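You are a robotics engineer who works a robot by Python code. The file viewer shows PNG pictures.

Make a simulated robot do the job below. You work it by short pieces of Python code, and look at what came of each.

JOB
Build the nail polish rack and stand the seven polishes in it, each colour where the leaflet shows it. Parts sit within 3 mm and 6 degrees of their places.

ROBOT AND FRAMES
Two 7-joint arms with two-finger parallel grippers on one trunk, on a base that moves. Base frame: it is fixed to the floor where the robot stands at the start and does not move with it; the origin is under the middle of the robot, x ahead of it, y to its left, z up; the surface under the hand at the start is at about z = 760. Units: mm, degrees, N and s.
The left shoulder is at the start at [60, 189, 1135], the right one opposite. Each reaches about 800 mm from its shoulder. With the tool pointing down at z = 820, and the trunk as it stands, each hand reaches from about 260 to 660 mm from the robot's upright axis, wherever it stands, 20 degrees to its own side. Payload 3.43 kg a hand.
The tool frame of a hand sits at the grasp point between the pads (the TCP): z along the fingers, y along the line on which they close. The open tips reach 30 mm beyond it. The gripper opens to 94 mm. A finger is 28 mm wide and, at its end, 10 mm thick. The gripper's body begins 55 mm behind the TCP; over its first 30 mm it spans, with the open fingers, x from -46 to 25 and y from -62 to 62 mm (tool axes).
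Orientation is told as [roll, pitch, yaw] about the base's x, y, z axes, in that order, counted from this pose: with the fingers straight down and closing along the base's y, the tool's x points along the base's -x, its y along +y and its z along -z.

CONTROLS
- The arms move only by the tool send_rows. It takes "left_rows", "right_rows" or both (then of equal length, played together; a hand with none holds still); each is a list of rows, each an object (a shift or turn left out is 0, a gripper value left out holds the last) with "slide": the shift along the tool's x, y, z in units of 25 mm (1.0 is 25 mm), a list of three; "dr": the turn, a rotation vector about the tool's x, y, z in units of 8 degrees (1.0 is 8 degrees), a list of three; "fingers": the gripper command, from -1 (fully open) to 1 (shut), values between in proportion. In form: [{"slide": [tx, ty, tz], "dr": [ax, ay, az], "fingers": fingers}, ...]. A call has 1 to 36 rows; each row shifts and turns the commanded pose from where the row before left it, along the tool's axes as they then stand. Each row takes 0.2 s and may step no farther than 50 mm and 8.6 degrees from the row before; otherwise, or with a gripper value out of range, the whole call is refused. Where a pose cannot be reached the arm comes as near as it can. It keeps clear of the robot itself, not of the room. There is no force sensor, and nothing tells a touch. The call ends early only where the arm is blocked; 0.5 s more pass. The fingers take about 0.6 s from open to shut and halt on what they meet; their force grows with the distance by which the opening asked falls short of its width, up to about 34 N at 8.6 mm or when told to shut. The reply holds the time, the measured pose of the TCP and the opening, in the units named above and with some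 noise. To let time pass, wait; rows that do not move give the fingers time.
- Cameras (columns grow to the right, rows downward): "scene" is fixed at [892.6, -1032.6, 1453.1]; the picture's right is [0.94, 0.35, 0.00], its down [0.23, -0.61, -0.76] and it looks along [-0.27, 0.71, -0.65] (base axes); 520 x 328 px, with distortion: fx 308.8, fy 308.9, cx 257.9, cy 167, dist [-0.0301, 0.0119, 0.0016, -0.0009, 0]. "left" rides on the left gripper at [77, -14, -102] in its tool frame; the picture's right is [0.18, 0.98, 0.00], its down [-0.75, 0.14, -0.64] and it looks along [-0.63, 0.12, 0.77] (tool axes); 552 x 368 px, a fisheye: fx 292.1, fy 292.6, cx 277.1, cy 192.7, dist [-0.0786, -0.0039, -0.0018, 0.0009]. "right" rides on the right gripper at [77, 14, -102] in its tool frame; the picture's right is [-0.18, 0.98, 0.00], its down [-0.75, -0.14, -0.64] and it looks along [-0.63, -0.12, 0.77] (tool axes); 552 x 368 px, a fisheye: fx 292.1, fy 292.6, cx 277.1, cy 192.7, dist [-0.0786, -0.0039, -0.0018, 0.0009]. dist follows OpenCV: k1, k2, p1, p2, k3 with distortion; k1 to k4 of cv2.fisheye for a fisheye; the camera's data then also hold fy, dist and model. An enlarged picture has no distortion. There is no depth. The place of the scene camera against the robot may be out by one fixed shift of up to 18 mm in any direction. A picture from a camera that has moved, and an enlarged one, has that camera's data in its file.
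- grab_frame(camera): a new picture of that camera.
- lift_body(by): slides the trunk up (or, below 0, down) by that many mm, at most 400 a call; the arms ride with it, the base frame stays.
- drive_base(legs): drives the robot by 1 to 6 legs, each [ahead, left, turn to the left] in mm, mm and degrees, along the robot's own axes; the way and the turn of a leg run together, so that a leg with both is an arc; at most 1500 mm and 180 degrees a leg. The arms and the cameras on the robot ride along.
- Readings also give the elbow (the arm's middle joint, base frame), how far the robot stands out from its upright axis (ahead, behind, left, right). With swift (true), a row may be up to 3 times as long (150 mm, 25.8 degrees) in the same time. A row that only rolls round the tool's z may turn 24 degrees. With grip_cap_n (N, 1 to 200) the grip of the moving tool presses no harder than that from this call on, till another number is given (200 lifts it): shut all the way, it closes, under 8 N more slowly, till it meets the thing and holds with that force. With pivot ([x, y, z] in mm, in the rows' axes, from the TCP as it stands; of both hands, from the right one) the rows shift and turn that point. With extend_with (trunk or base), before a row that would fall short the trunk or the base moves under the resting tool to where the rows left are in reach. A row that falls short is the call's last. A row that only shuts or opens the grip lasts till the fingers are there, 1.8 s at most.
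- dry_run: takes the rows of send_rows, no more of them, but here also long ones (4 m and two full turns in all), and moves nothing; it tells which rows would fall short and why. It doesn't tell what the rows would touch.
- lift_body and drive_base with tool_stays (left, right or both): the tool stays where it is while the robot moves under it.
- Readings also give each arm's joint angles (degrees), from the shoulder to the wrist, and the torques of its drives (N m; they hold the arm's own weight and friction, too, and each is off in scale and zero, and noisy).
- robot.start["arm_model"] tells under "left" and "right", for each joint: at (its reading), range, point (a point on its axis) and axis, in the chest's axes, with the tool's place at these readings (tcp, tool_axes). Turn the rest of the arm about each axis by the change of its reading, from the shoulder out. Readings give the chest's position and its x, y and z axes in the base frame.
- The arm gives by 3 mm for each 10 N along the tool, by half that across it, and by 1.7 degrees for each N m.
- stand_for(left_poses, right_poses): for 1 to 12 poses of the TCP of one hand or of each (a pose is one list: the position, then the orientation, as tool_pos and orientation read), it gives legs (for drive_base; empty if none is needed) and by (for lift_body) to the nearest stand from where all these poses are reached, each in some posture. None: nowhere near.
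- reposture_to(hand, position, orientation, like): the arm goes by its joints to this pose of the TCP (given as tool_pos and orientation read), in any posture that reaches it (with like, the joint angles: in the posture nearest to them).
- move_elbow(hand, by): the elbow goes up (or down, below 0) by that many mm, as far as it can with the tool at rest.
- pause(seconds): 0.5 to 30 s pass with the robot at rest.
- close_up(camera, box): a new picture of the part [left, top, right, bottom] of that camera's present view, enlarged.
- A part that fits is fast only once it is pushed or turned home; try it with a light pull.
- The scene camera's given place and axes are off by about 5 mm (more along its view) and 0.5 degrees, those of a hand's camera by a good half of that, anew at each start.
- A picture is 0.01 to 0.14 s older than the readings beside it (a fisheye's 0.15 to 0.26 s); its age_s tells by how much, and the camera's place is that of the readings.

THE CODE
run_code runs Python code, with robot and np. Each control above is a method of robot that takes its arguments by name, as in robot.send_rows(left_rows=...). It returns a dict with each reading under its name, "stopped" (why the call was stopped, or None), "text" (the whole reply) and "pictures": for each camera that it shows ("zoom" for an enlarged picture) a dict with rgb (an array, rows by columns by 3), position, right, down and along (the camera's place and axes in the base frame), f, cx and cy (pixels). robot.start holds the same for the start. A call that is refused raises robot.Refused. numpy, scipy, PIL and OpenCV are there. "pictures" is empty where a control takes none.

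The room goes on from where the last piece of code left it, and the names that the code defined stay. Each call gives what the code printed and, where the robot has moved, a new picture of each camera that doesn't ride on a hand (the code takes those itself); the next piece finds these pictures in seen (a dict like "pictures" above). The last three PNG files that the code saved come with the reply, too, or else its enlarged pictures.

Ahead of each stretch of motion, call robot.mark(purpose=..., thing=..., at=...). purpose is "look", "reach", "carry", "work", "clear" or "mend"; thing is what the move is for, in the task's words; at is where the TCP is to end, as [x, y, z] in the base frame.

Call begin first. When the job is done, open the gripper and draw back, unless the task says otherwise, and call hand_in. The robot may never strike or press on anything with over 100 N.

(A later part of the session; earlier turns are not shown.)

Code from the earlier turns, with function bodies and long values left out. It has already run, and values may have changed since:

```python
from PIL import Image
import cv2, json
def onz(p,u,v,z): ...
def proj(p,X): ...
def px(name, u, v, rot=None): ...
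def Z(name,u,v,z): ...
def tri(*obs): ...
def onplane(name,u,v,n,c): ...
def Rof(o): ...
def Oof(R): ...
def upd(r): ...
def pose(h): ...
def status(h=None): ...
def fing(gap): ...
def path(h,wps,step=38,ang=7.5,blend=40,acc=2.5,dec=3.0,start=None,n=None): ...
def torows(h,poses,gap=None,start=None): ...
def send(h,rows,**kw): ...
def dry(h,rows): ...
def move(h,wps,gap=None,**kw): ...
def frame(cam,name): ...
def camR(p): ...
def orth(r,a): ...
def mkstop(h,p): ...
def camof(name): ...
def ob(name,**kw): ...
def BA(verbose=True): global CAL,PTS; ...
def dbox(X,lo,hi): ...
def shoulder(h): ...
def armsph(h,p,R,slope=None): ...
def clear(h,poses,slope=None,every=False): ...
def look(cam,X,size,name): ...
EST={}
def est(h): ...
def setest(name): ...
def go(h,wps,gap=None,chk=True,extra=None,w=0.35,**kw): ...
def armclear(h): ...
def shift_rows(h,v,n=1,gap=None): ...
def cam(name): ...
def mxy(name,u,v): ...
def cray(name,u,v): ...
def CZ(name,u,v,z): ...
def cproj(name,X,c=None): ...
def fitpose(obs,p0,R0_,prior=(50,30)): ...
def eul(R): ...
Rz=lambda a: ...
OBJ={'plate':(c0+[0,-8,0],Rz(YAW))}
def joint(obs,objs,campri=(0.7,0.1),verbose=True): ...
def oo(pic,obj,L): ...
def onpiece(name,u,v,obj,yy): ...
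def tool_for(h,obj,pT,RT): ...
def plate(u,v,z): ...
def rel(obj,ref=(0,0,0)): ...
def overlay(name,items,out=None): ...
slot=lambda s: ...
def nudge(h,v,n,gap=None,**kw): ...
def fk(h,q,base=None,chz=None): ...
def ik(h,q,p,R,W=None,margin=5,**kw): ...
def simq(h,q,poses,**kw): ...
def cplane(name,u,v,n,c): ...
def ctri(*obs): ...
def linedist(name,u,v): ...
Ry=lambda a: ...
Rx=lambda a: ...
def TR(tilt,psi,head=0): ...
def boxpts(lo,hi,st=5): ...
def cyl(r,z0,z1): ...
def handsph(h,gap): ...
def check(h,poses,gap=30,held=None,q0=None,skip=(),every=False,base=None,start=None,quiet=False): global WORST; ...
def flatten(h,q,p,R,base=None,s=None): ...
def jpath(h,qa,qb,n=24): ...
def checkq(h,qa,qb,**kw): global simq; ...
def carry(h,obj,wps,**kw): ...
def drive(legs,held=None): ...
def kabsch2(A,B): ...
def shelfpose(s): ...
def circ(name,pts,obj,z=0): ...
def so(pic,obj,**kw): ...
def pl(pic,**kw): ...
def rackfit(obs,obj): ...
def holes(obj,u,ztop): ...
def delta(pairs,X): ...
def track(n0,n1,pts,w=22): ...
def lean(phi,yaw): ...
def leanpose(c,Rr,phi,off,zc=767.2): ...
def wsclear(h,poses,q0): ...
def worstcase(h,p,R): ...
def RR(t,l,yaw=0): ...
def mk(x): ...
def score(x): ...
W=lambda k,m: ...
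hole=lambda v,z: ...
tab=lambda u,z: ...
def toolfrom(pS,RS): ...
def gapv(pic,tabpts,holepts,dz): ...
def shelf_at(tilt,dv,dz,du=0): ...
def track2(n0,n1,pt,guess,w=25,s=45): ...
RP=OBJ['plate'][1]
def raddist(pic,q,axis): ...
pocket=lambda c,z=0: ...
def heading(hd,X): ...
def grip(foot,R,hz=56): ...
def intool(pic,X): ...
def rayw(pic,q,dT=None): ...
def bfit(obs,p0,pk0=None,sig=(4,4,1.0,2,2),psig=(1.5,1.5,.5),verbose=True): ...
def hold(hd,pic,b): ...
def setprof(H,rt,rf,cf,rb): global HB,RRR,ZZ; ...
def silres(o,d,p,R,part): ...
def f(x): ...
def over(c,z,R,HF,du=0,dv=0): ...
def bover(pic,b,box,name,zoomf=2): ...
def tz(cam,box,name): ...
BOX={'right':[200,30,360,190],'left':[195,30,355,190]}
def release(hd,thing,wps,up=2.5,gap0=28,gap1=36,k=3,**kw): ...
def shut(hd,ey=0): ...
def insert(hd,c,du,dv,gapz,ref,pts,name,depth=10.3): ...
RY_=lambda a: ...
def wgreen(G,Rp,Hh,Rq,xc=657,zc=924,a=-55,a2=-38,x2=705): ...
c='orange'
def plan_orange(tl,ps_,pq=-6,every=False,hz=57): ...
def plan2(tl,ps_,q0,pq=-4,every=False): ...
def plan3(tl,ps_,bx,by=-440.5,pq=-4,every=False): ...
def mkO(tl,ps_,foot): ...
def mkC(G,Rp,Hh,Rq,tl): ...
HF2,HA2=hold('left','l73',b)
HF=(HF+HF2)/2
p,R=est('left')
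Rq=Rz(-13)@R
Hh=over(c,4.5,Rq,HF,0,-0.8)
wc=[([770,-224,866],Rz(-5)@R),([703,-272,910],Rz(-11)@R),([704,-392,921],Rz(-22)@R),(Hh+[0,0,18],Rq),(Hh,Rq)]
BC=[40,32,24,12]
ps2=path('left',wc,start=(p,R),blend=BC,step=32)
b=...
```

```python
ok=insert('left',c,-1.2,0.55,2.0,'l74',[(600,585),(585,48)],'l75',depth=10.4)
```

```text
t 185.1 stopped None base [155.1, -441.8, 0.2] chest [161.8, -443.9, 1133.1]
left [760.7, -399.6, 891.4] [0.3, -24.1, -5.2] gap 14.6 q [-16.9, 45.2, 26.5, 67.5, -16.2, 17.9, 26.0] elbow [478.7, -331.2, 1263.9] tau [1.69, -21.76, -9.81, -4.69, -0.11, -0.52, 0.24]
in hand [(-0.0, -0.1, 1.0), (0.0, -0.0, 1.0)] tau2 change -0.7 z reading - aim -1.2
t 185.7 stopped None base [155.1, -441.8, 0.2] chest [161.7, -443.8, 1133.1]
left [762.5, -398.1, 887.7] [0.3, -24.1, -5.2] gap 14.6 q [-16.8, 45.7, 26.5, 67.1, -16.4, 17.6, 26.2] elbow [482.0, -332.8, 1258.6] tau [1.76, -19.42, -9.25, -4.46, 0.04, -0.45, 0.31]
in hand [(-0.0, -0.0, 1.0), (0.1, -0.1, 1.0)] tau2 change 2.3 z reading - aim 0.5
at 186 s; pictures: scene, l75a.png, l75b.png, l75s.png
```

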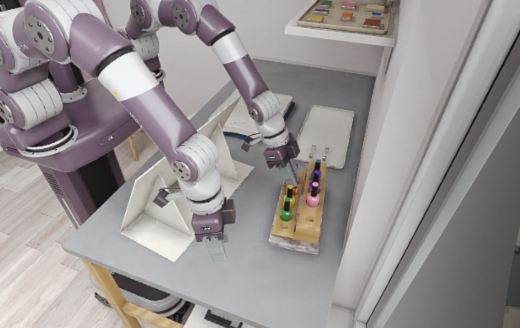

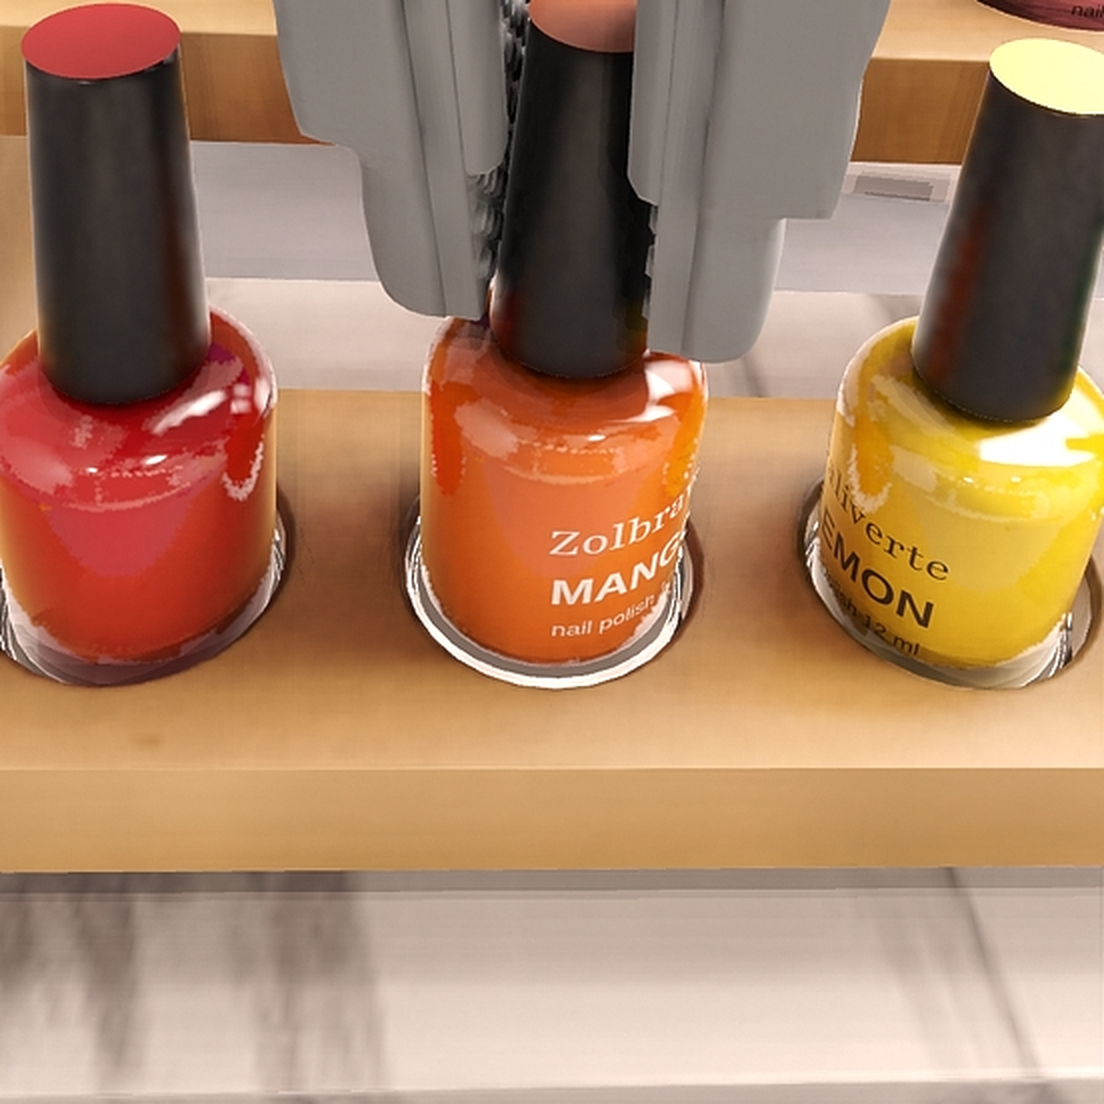

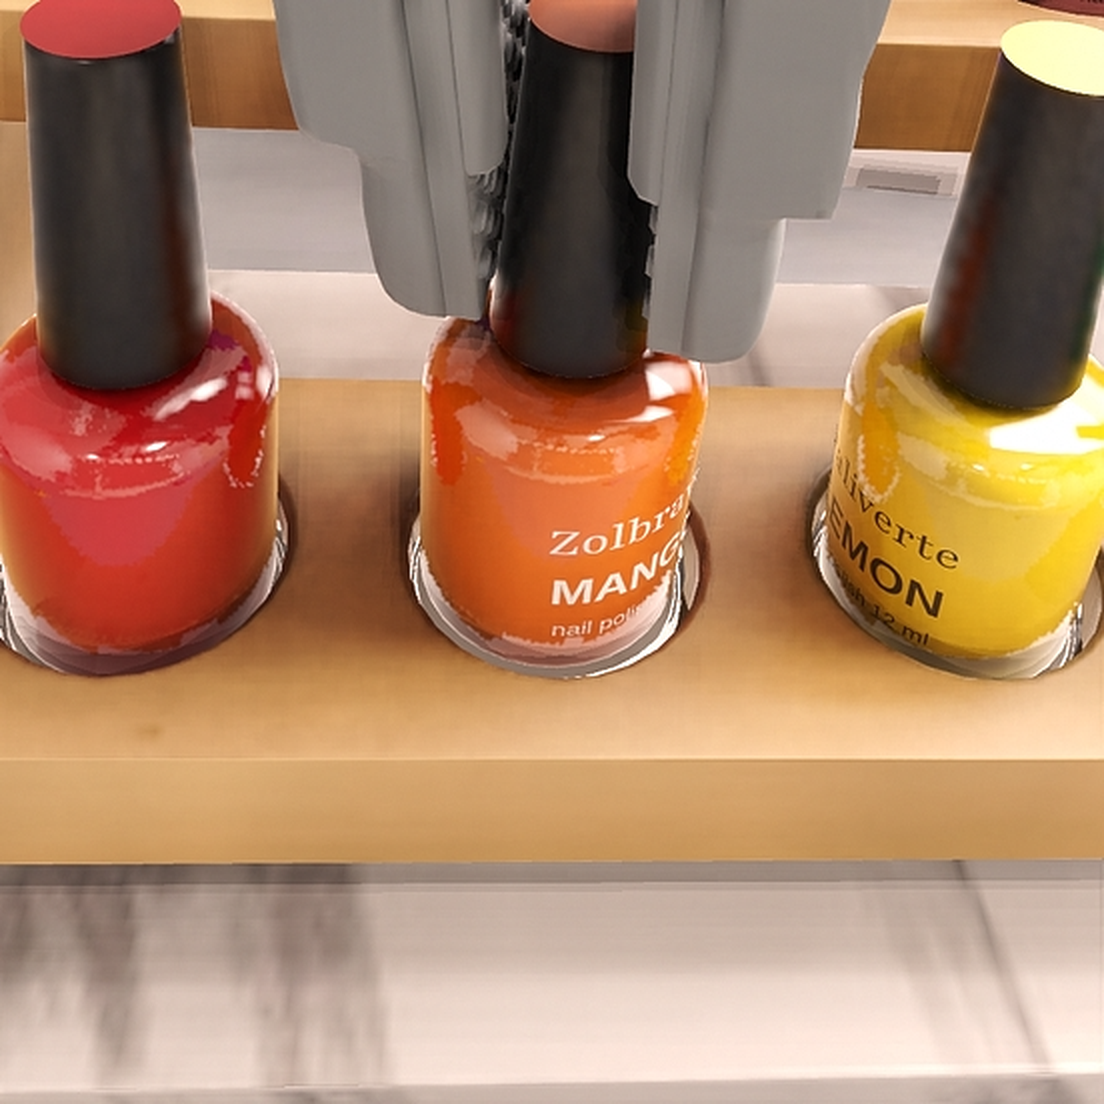

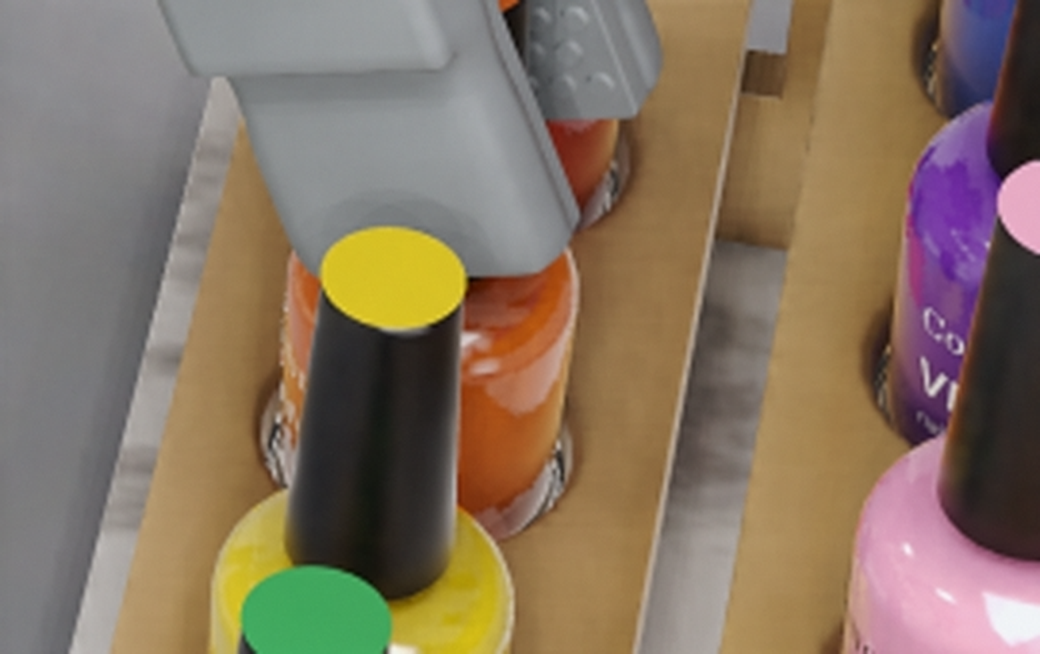

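```python
OBJ['orange']=(pocket('orange',-9),np.eye(3))
p,R=est('left'); p=p+[0,0,1.8]
wr=[(p+Rz(-3)@np.array([-22,0,40]),R),([700,-394,1005],TR(8,-10,-14))]
rows,rr,ps=release('left','orange polish',wr,up=1.8,gap0=26,gap1=80,k=3,blend=[25]); q=check('left',ps[:3],gap=26); W1=dict(WORST); q=check('left',ps[2:],gap=80,q0=q,every=True)
assert W1['red'][0]>=5 and W1['yellow'][0]>=5 and WORST['leaflet'][0]>=22 and min(WORST[k][0] for k in('red','yellow','orange','purple','blue'))>=15
robot.mark(purpose='clear',thing='orange polish',at=[700.,-394.,1005.]); r=send('left',rows+rr+[{}]); EST['left']=ps[-1]; status('left')
look('scene',plate(0,0,70),330,'s76'); look('left',plate(0,0,60),330,'l76'); look('right',plate(-10,0,60),260,'r76')
```

```text
rows 3 max err 0.2 end q [-18.  38.  26.  73. -13.  22.  23.] slope 47 | near: {'sh4': (41, 0), 'sh3': (19, 0), 'yellow': (11, 0), 'orange': (2, 0), 'blue': (28, 0), 'red': (8, 0), 'purple': (35, 0)}
0 [ 736.3 -397.6  937.3] q [-18.  38.  26.  73. -13.  22.  23.] err 0.0 slope 47 {'red': 23}
1 [ 722.3 -396.3  963.4] q [-17.  36.  22.  74.  -5.  31.  14.] err 0.0 slope 42 {}
2 [ 709.9 -395.   986.5] q [-17.  35.  20.  74.  -2.  40.   9.] err 0.1 slope 38 {}
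3 [ 702.5 -394.3 1000.4] q [-17.  35.  18.  73.  -1.  45.   7.] err 0.0 slope 36 {}
4 [ 700. -394. 1005.] q [-17.  35.  18.  73.  -0.  47.   7.] err 0.1 slope 35 {}
rows 5 max err 0.1 end q [-17.  35.  18.  73.  -0.  47.   7.] slope 35 | near: {'yellow': (31, 0), 'orange': (44, 0), 'red': (23, 0)}
t 187.9 stopped None base [155.1, -441.8, 0.2] chest [161.8, -443.8, 1133.1]
left [698.6, -393.8, 1004.5] [-0.8, -8.0, -9.8] gap 80.5 q [-16.3, 32.3, 18.6, 75.2, -0.2, 45.7, 6.4] elbow [439.4, -321.6, 1340.8] tau [0.58, -18.92, -9.53, -4.7, 0.06, -0.11, 0.29]
at 188 s; pictures: scene, s76.png, l76.png, r76.png
```

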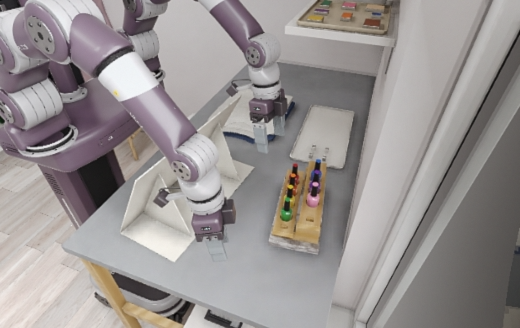

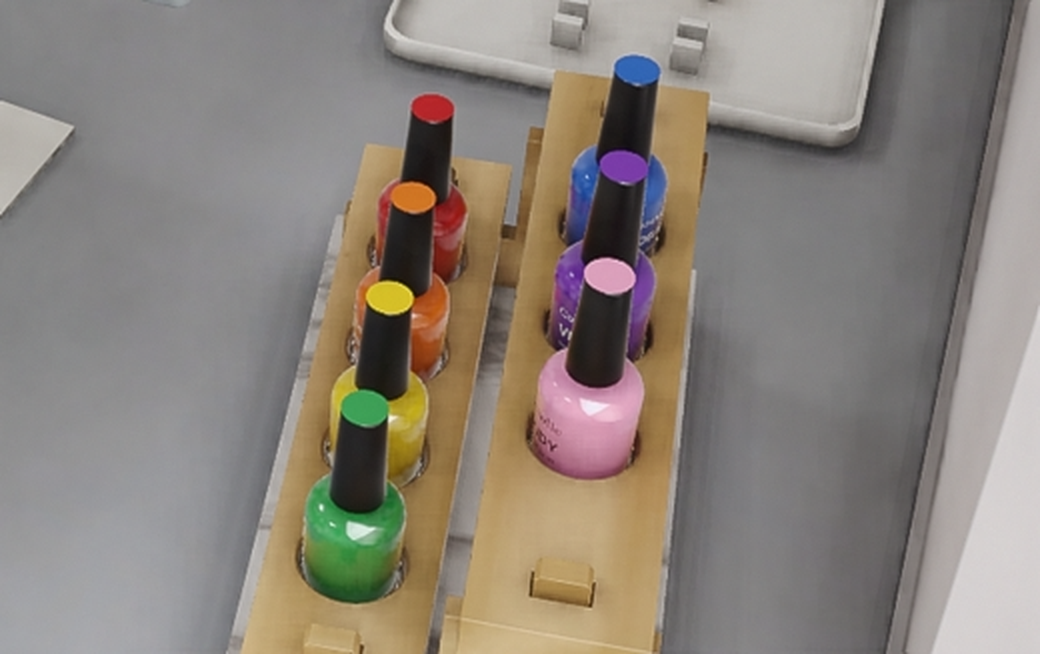

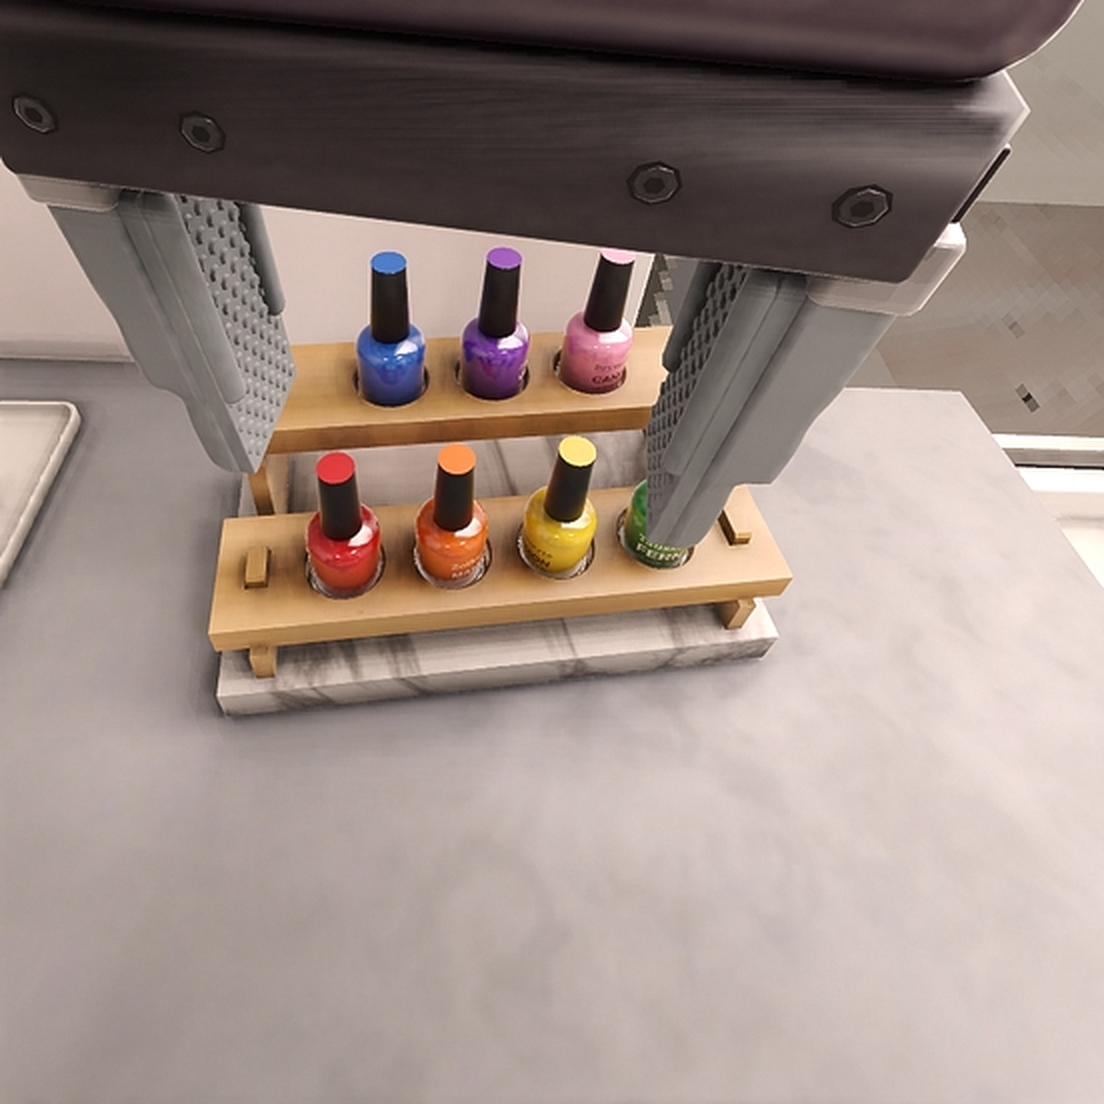

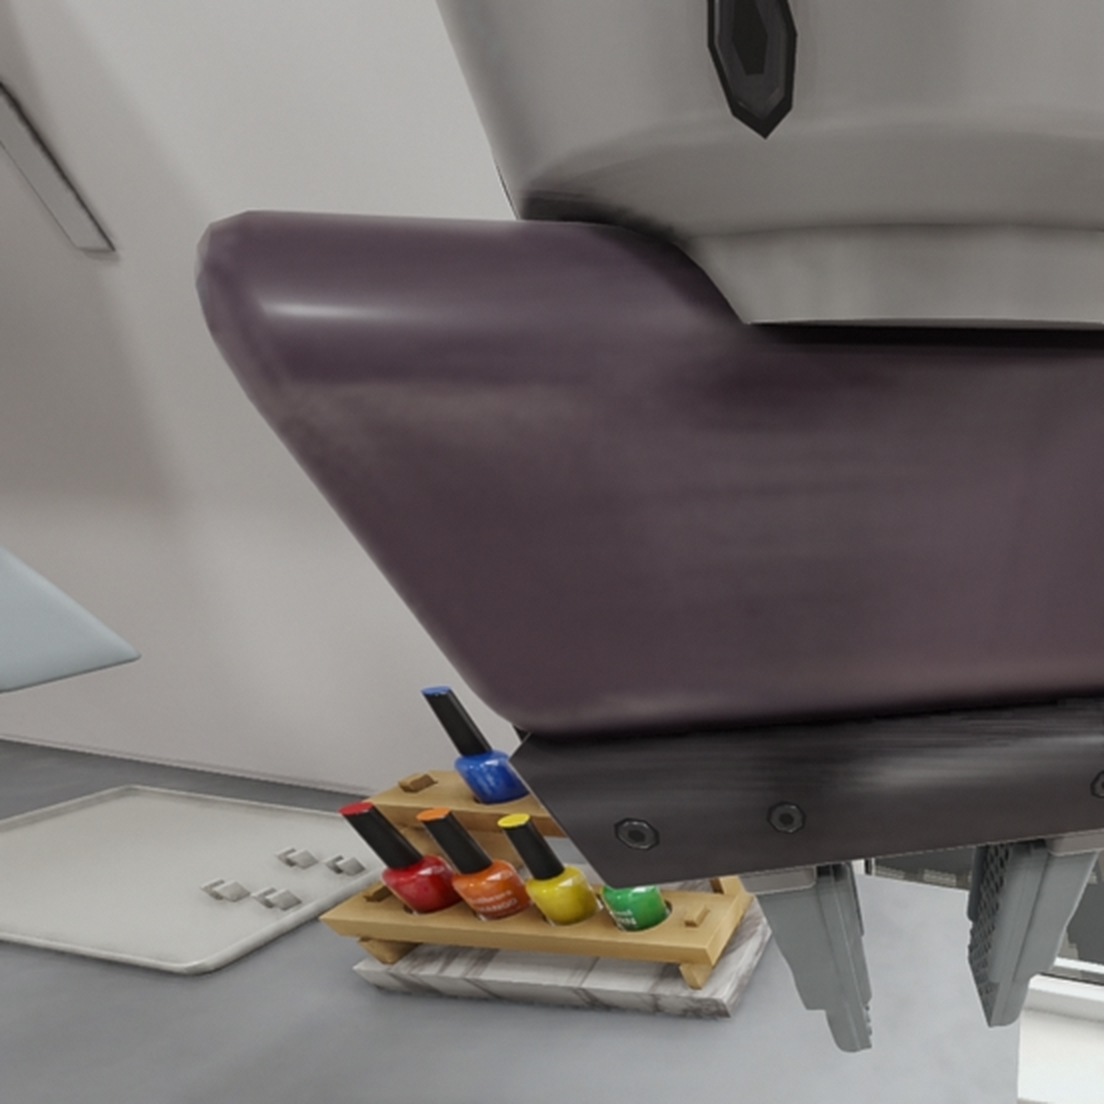

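```python
tops={'blue':((388,263),(637,71)),'purple':((505,259),(623,167)),'pink':((619,254),(609,276)),'red':((335,467),(432,109)),'orange':((457,459),(412,197)),'yellow':((577,451),(390,298))}
for k,(a,b_) in tops.items():
    X,e=ctri(('l76',*a),('s76',*b_)); print(k,(RP.T@(X-pocket(k))).round(1),e)
for k,q in dict(green=(365,409),yellow=(390,298),orange=(412,197),red=(432,109),pink=(609,276),purple=(623,167),blue=(637,71)).items():
    print('scene only',k,(RP.T@(CZ('s76',*q,pocket(k)[2]+64.6)-pocket(k))).round(1))
a=robot.start['pictures']['scene']['rgb']; b_=robot.grab_frame(camera='scene')['pictures']['scene']['rgb']
im=Image.fromarray(np.vstack([a,b_])); im.resize((1040,1312),Image.LANCZOS).save('cmp.png')
look('scene',[800,10,770],480,'s76_t')
```

```text
blue [ 0.2 -0.  64.7] [0.1, 0.1]
purple [-0.5 -0.3 65.1] [0.3, 0.3]
pink [-0.5 -1.2 65.2] [0.3, 0.3]
red [ 0.4 -1.2 65.1] [0.2, 0.2]
orange [-0.2 -0.  65.8] [0.2, 0.2]
yellow [-0.4 -0.1 65.6] [0.3, 0.3]
scene only green [-0.6  0.6 64.6]
scene only yellow [-0.3  1.3 64.6]
scene only orange [-0.2  1.5 64.6]
scene only red [ 0.2 -0.8 64.6]
scene only pink [-0.2 -0.2 64.6]
scene only purple [-0.3  0.6 64.6]
scene only blue [ 0.2 -0.1 64.6]
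at 188 s; pictures: cmp.png, s76_t.png
```

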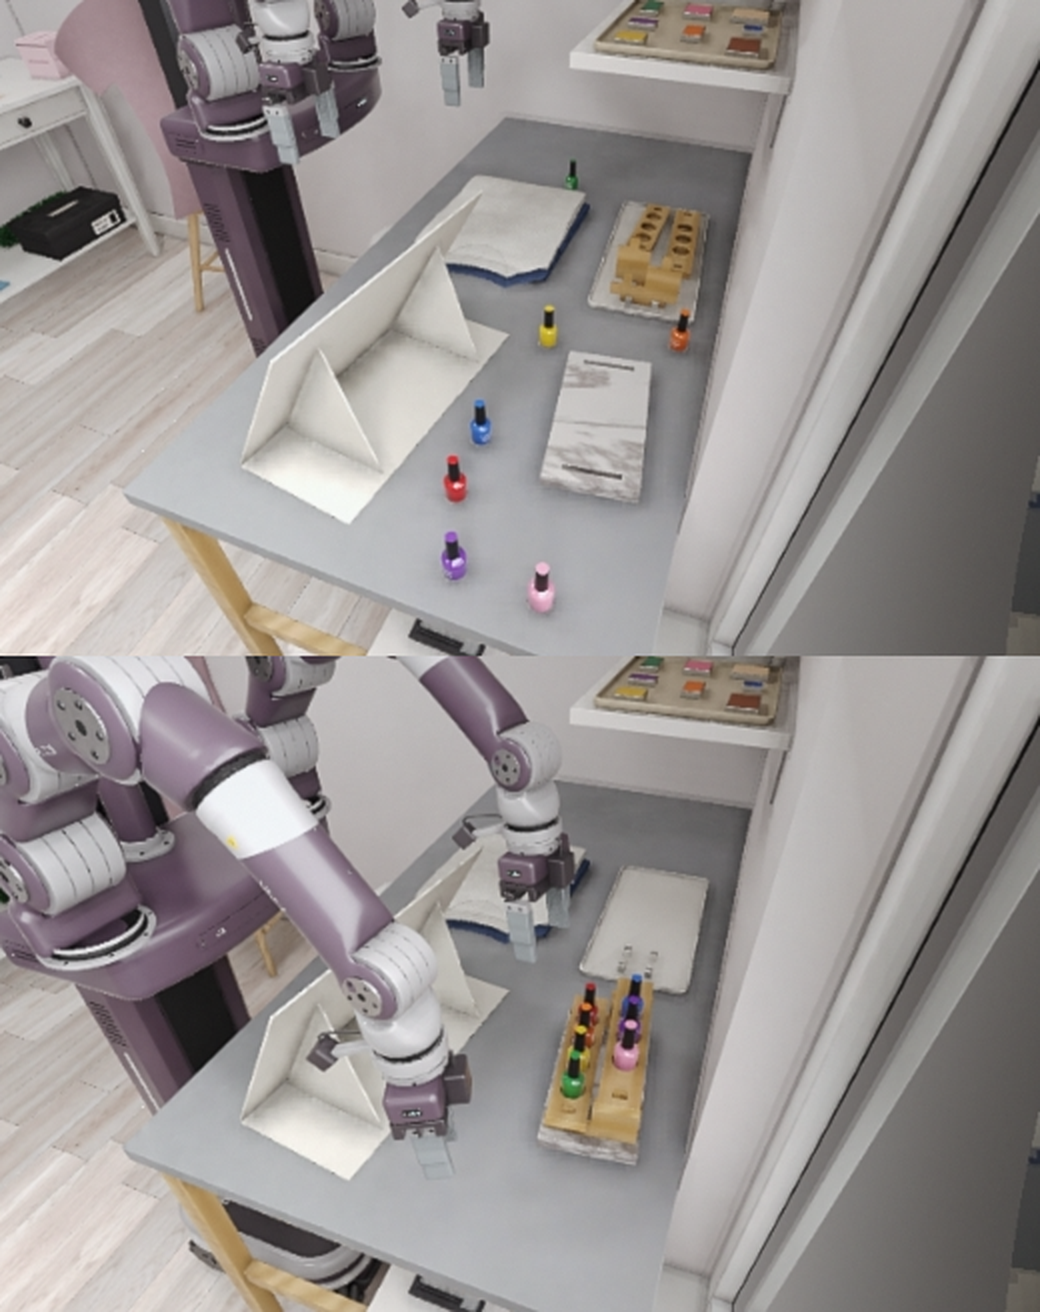

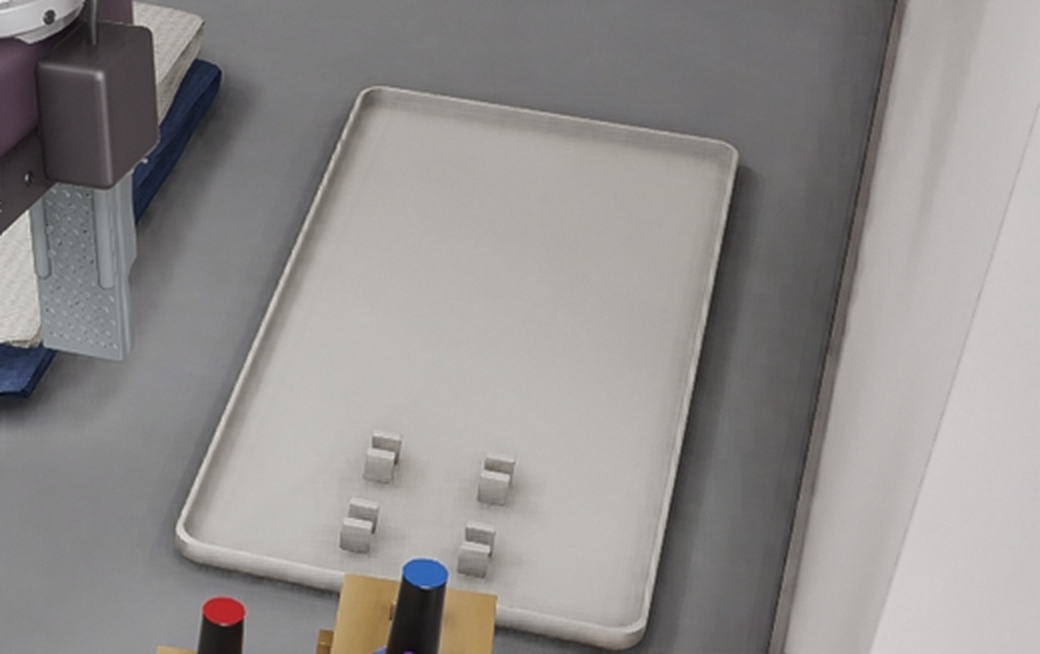

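```python
im0=cv2.imread('s_tray.png'); 
now={'FR':(178,535),'BR':(641,633),'BL':(739,148),'FL':(366,89)}
for k,q in now.items():
    X=CZ('s76_t',*q,775)
    for d,col in ((0,(0,0,255)),(40,(0,255,0)),(50,(255,0,0))):
        u=cproj('s_tray',X+[0,d,0])[0]; cv2.circle(im0,(int(round(u[0])),int(round(u[1]))),2,col,-1)
    print(k,X)
cv2.imwrite('tray_cmp.png',im0)
```

```text
FR [ 706.4 -182.4  775. ]
BR [ 891.8 -178.3  775. ]
BL [880.4 212.5 775. ]
FL [694.5 205.7 775. ]
at 188 s; pictures: tray_cmp.png
```

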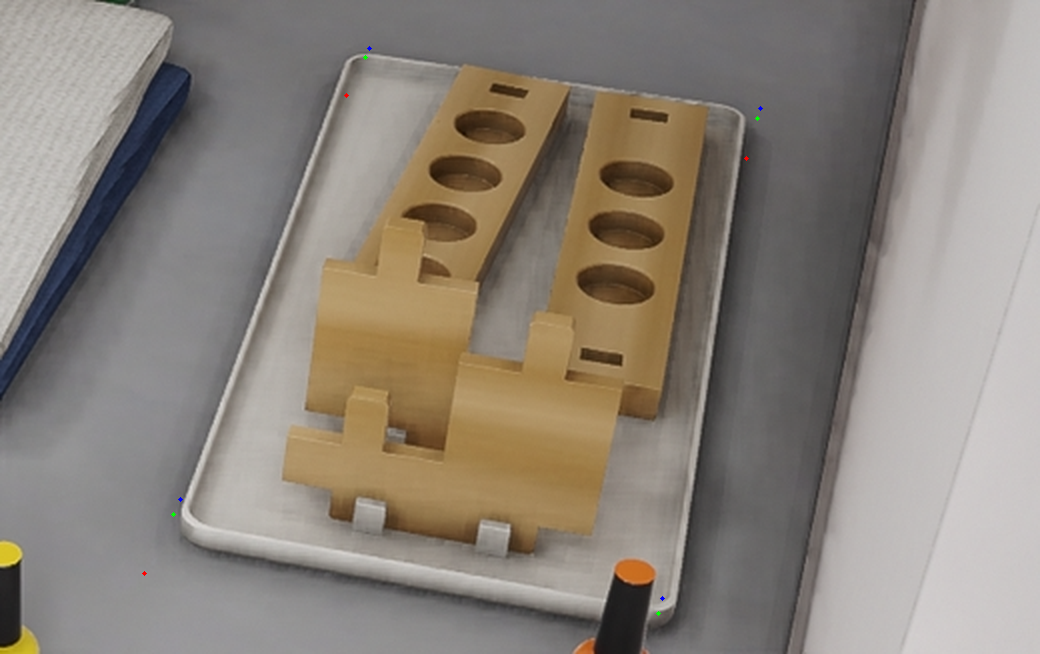

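Request:
hand_in()

```text
Handed in.
```

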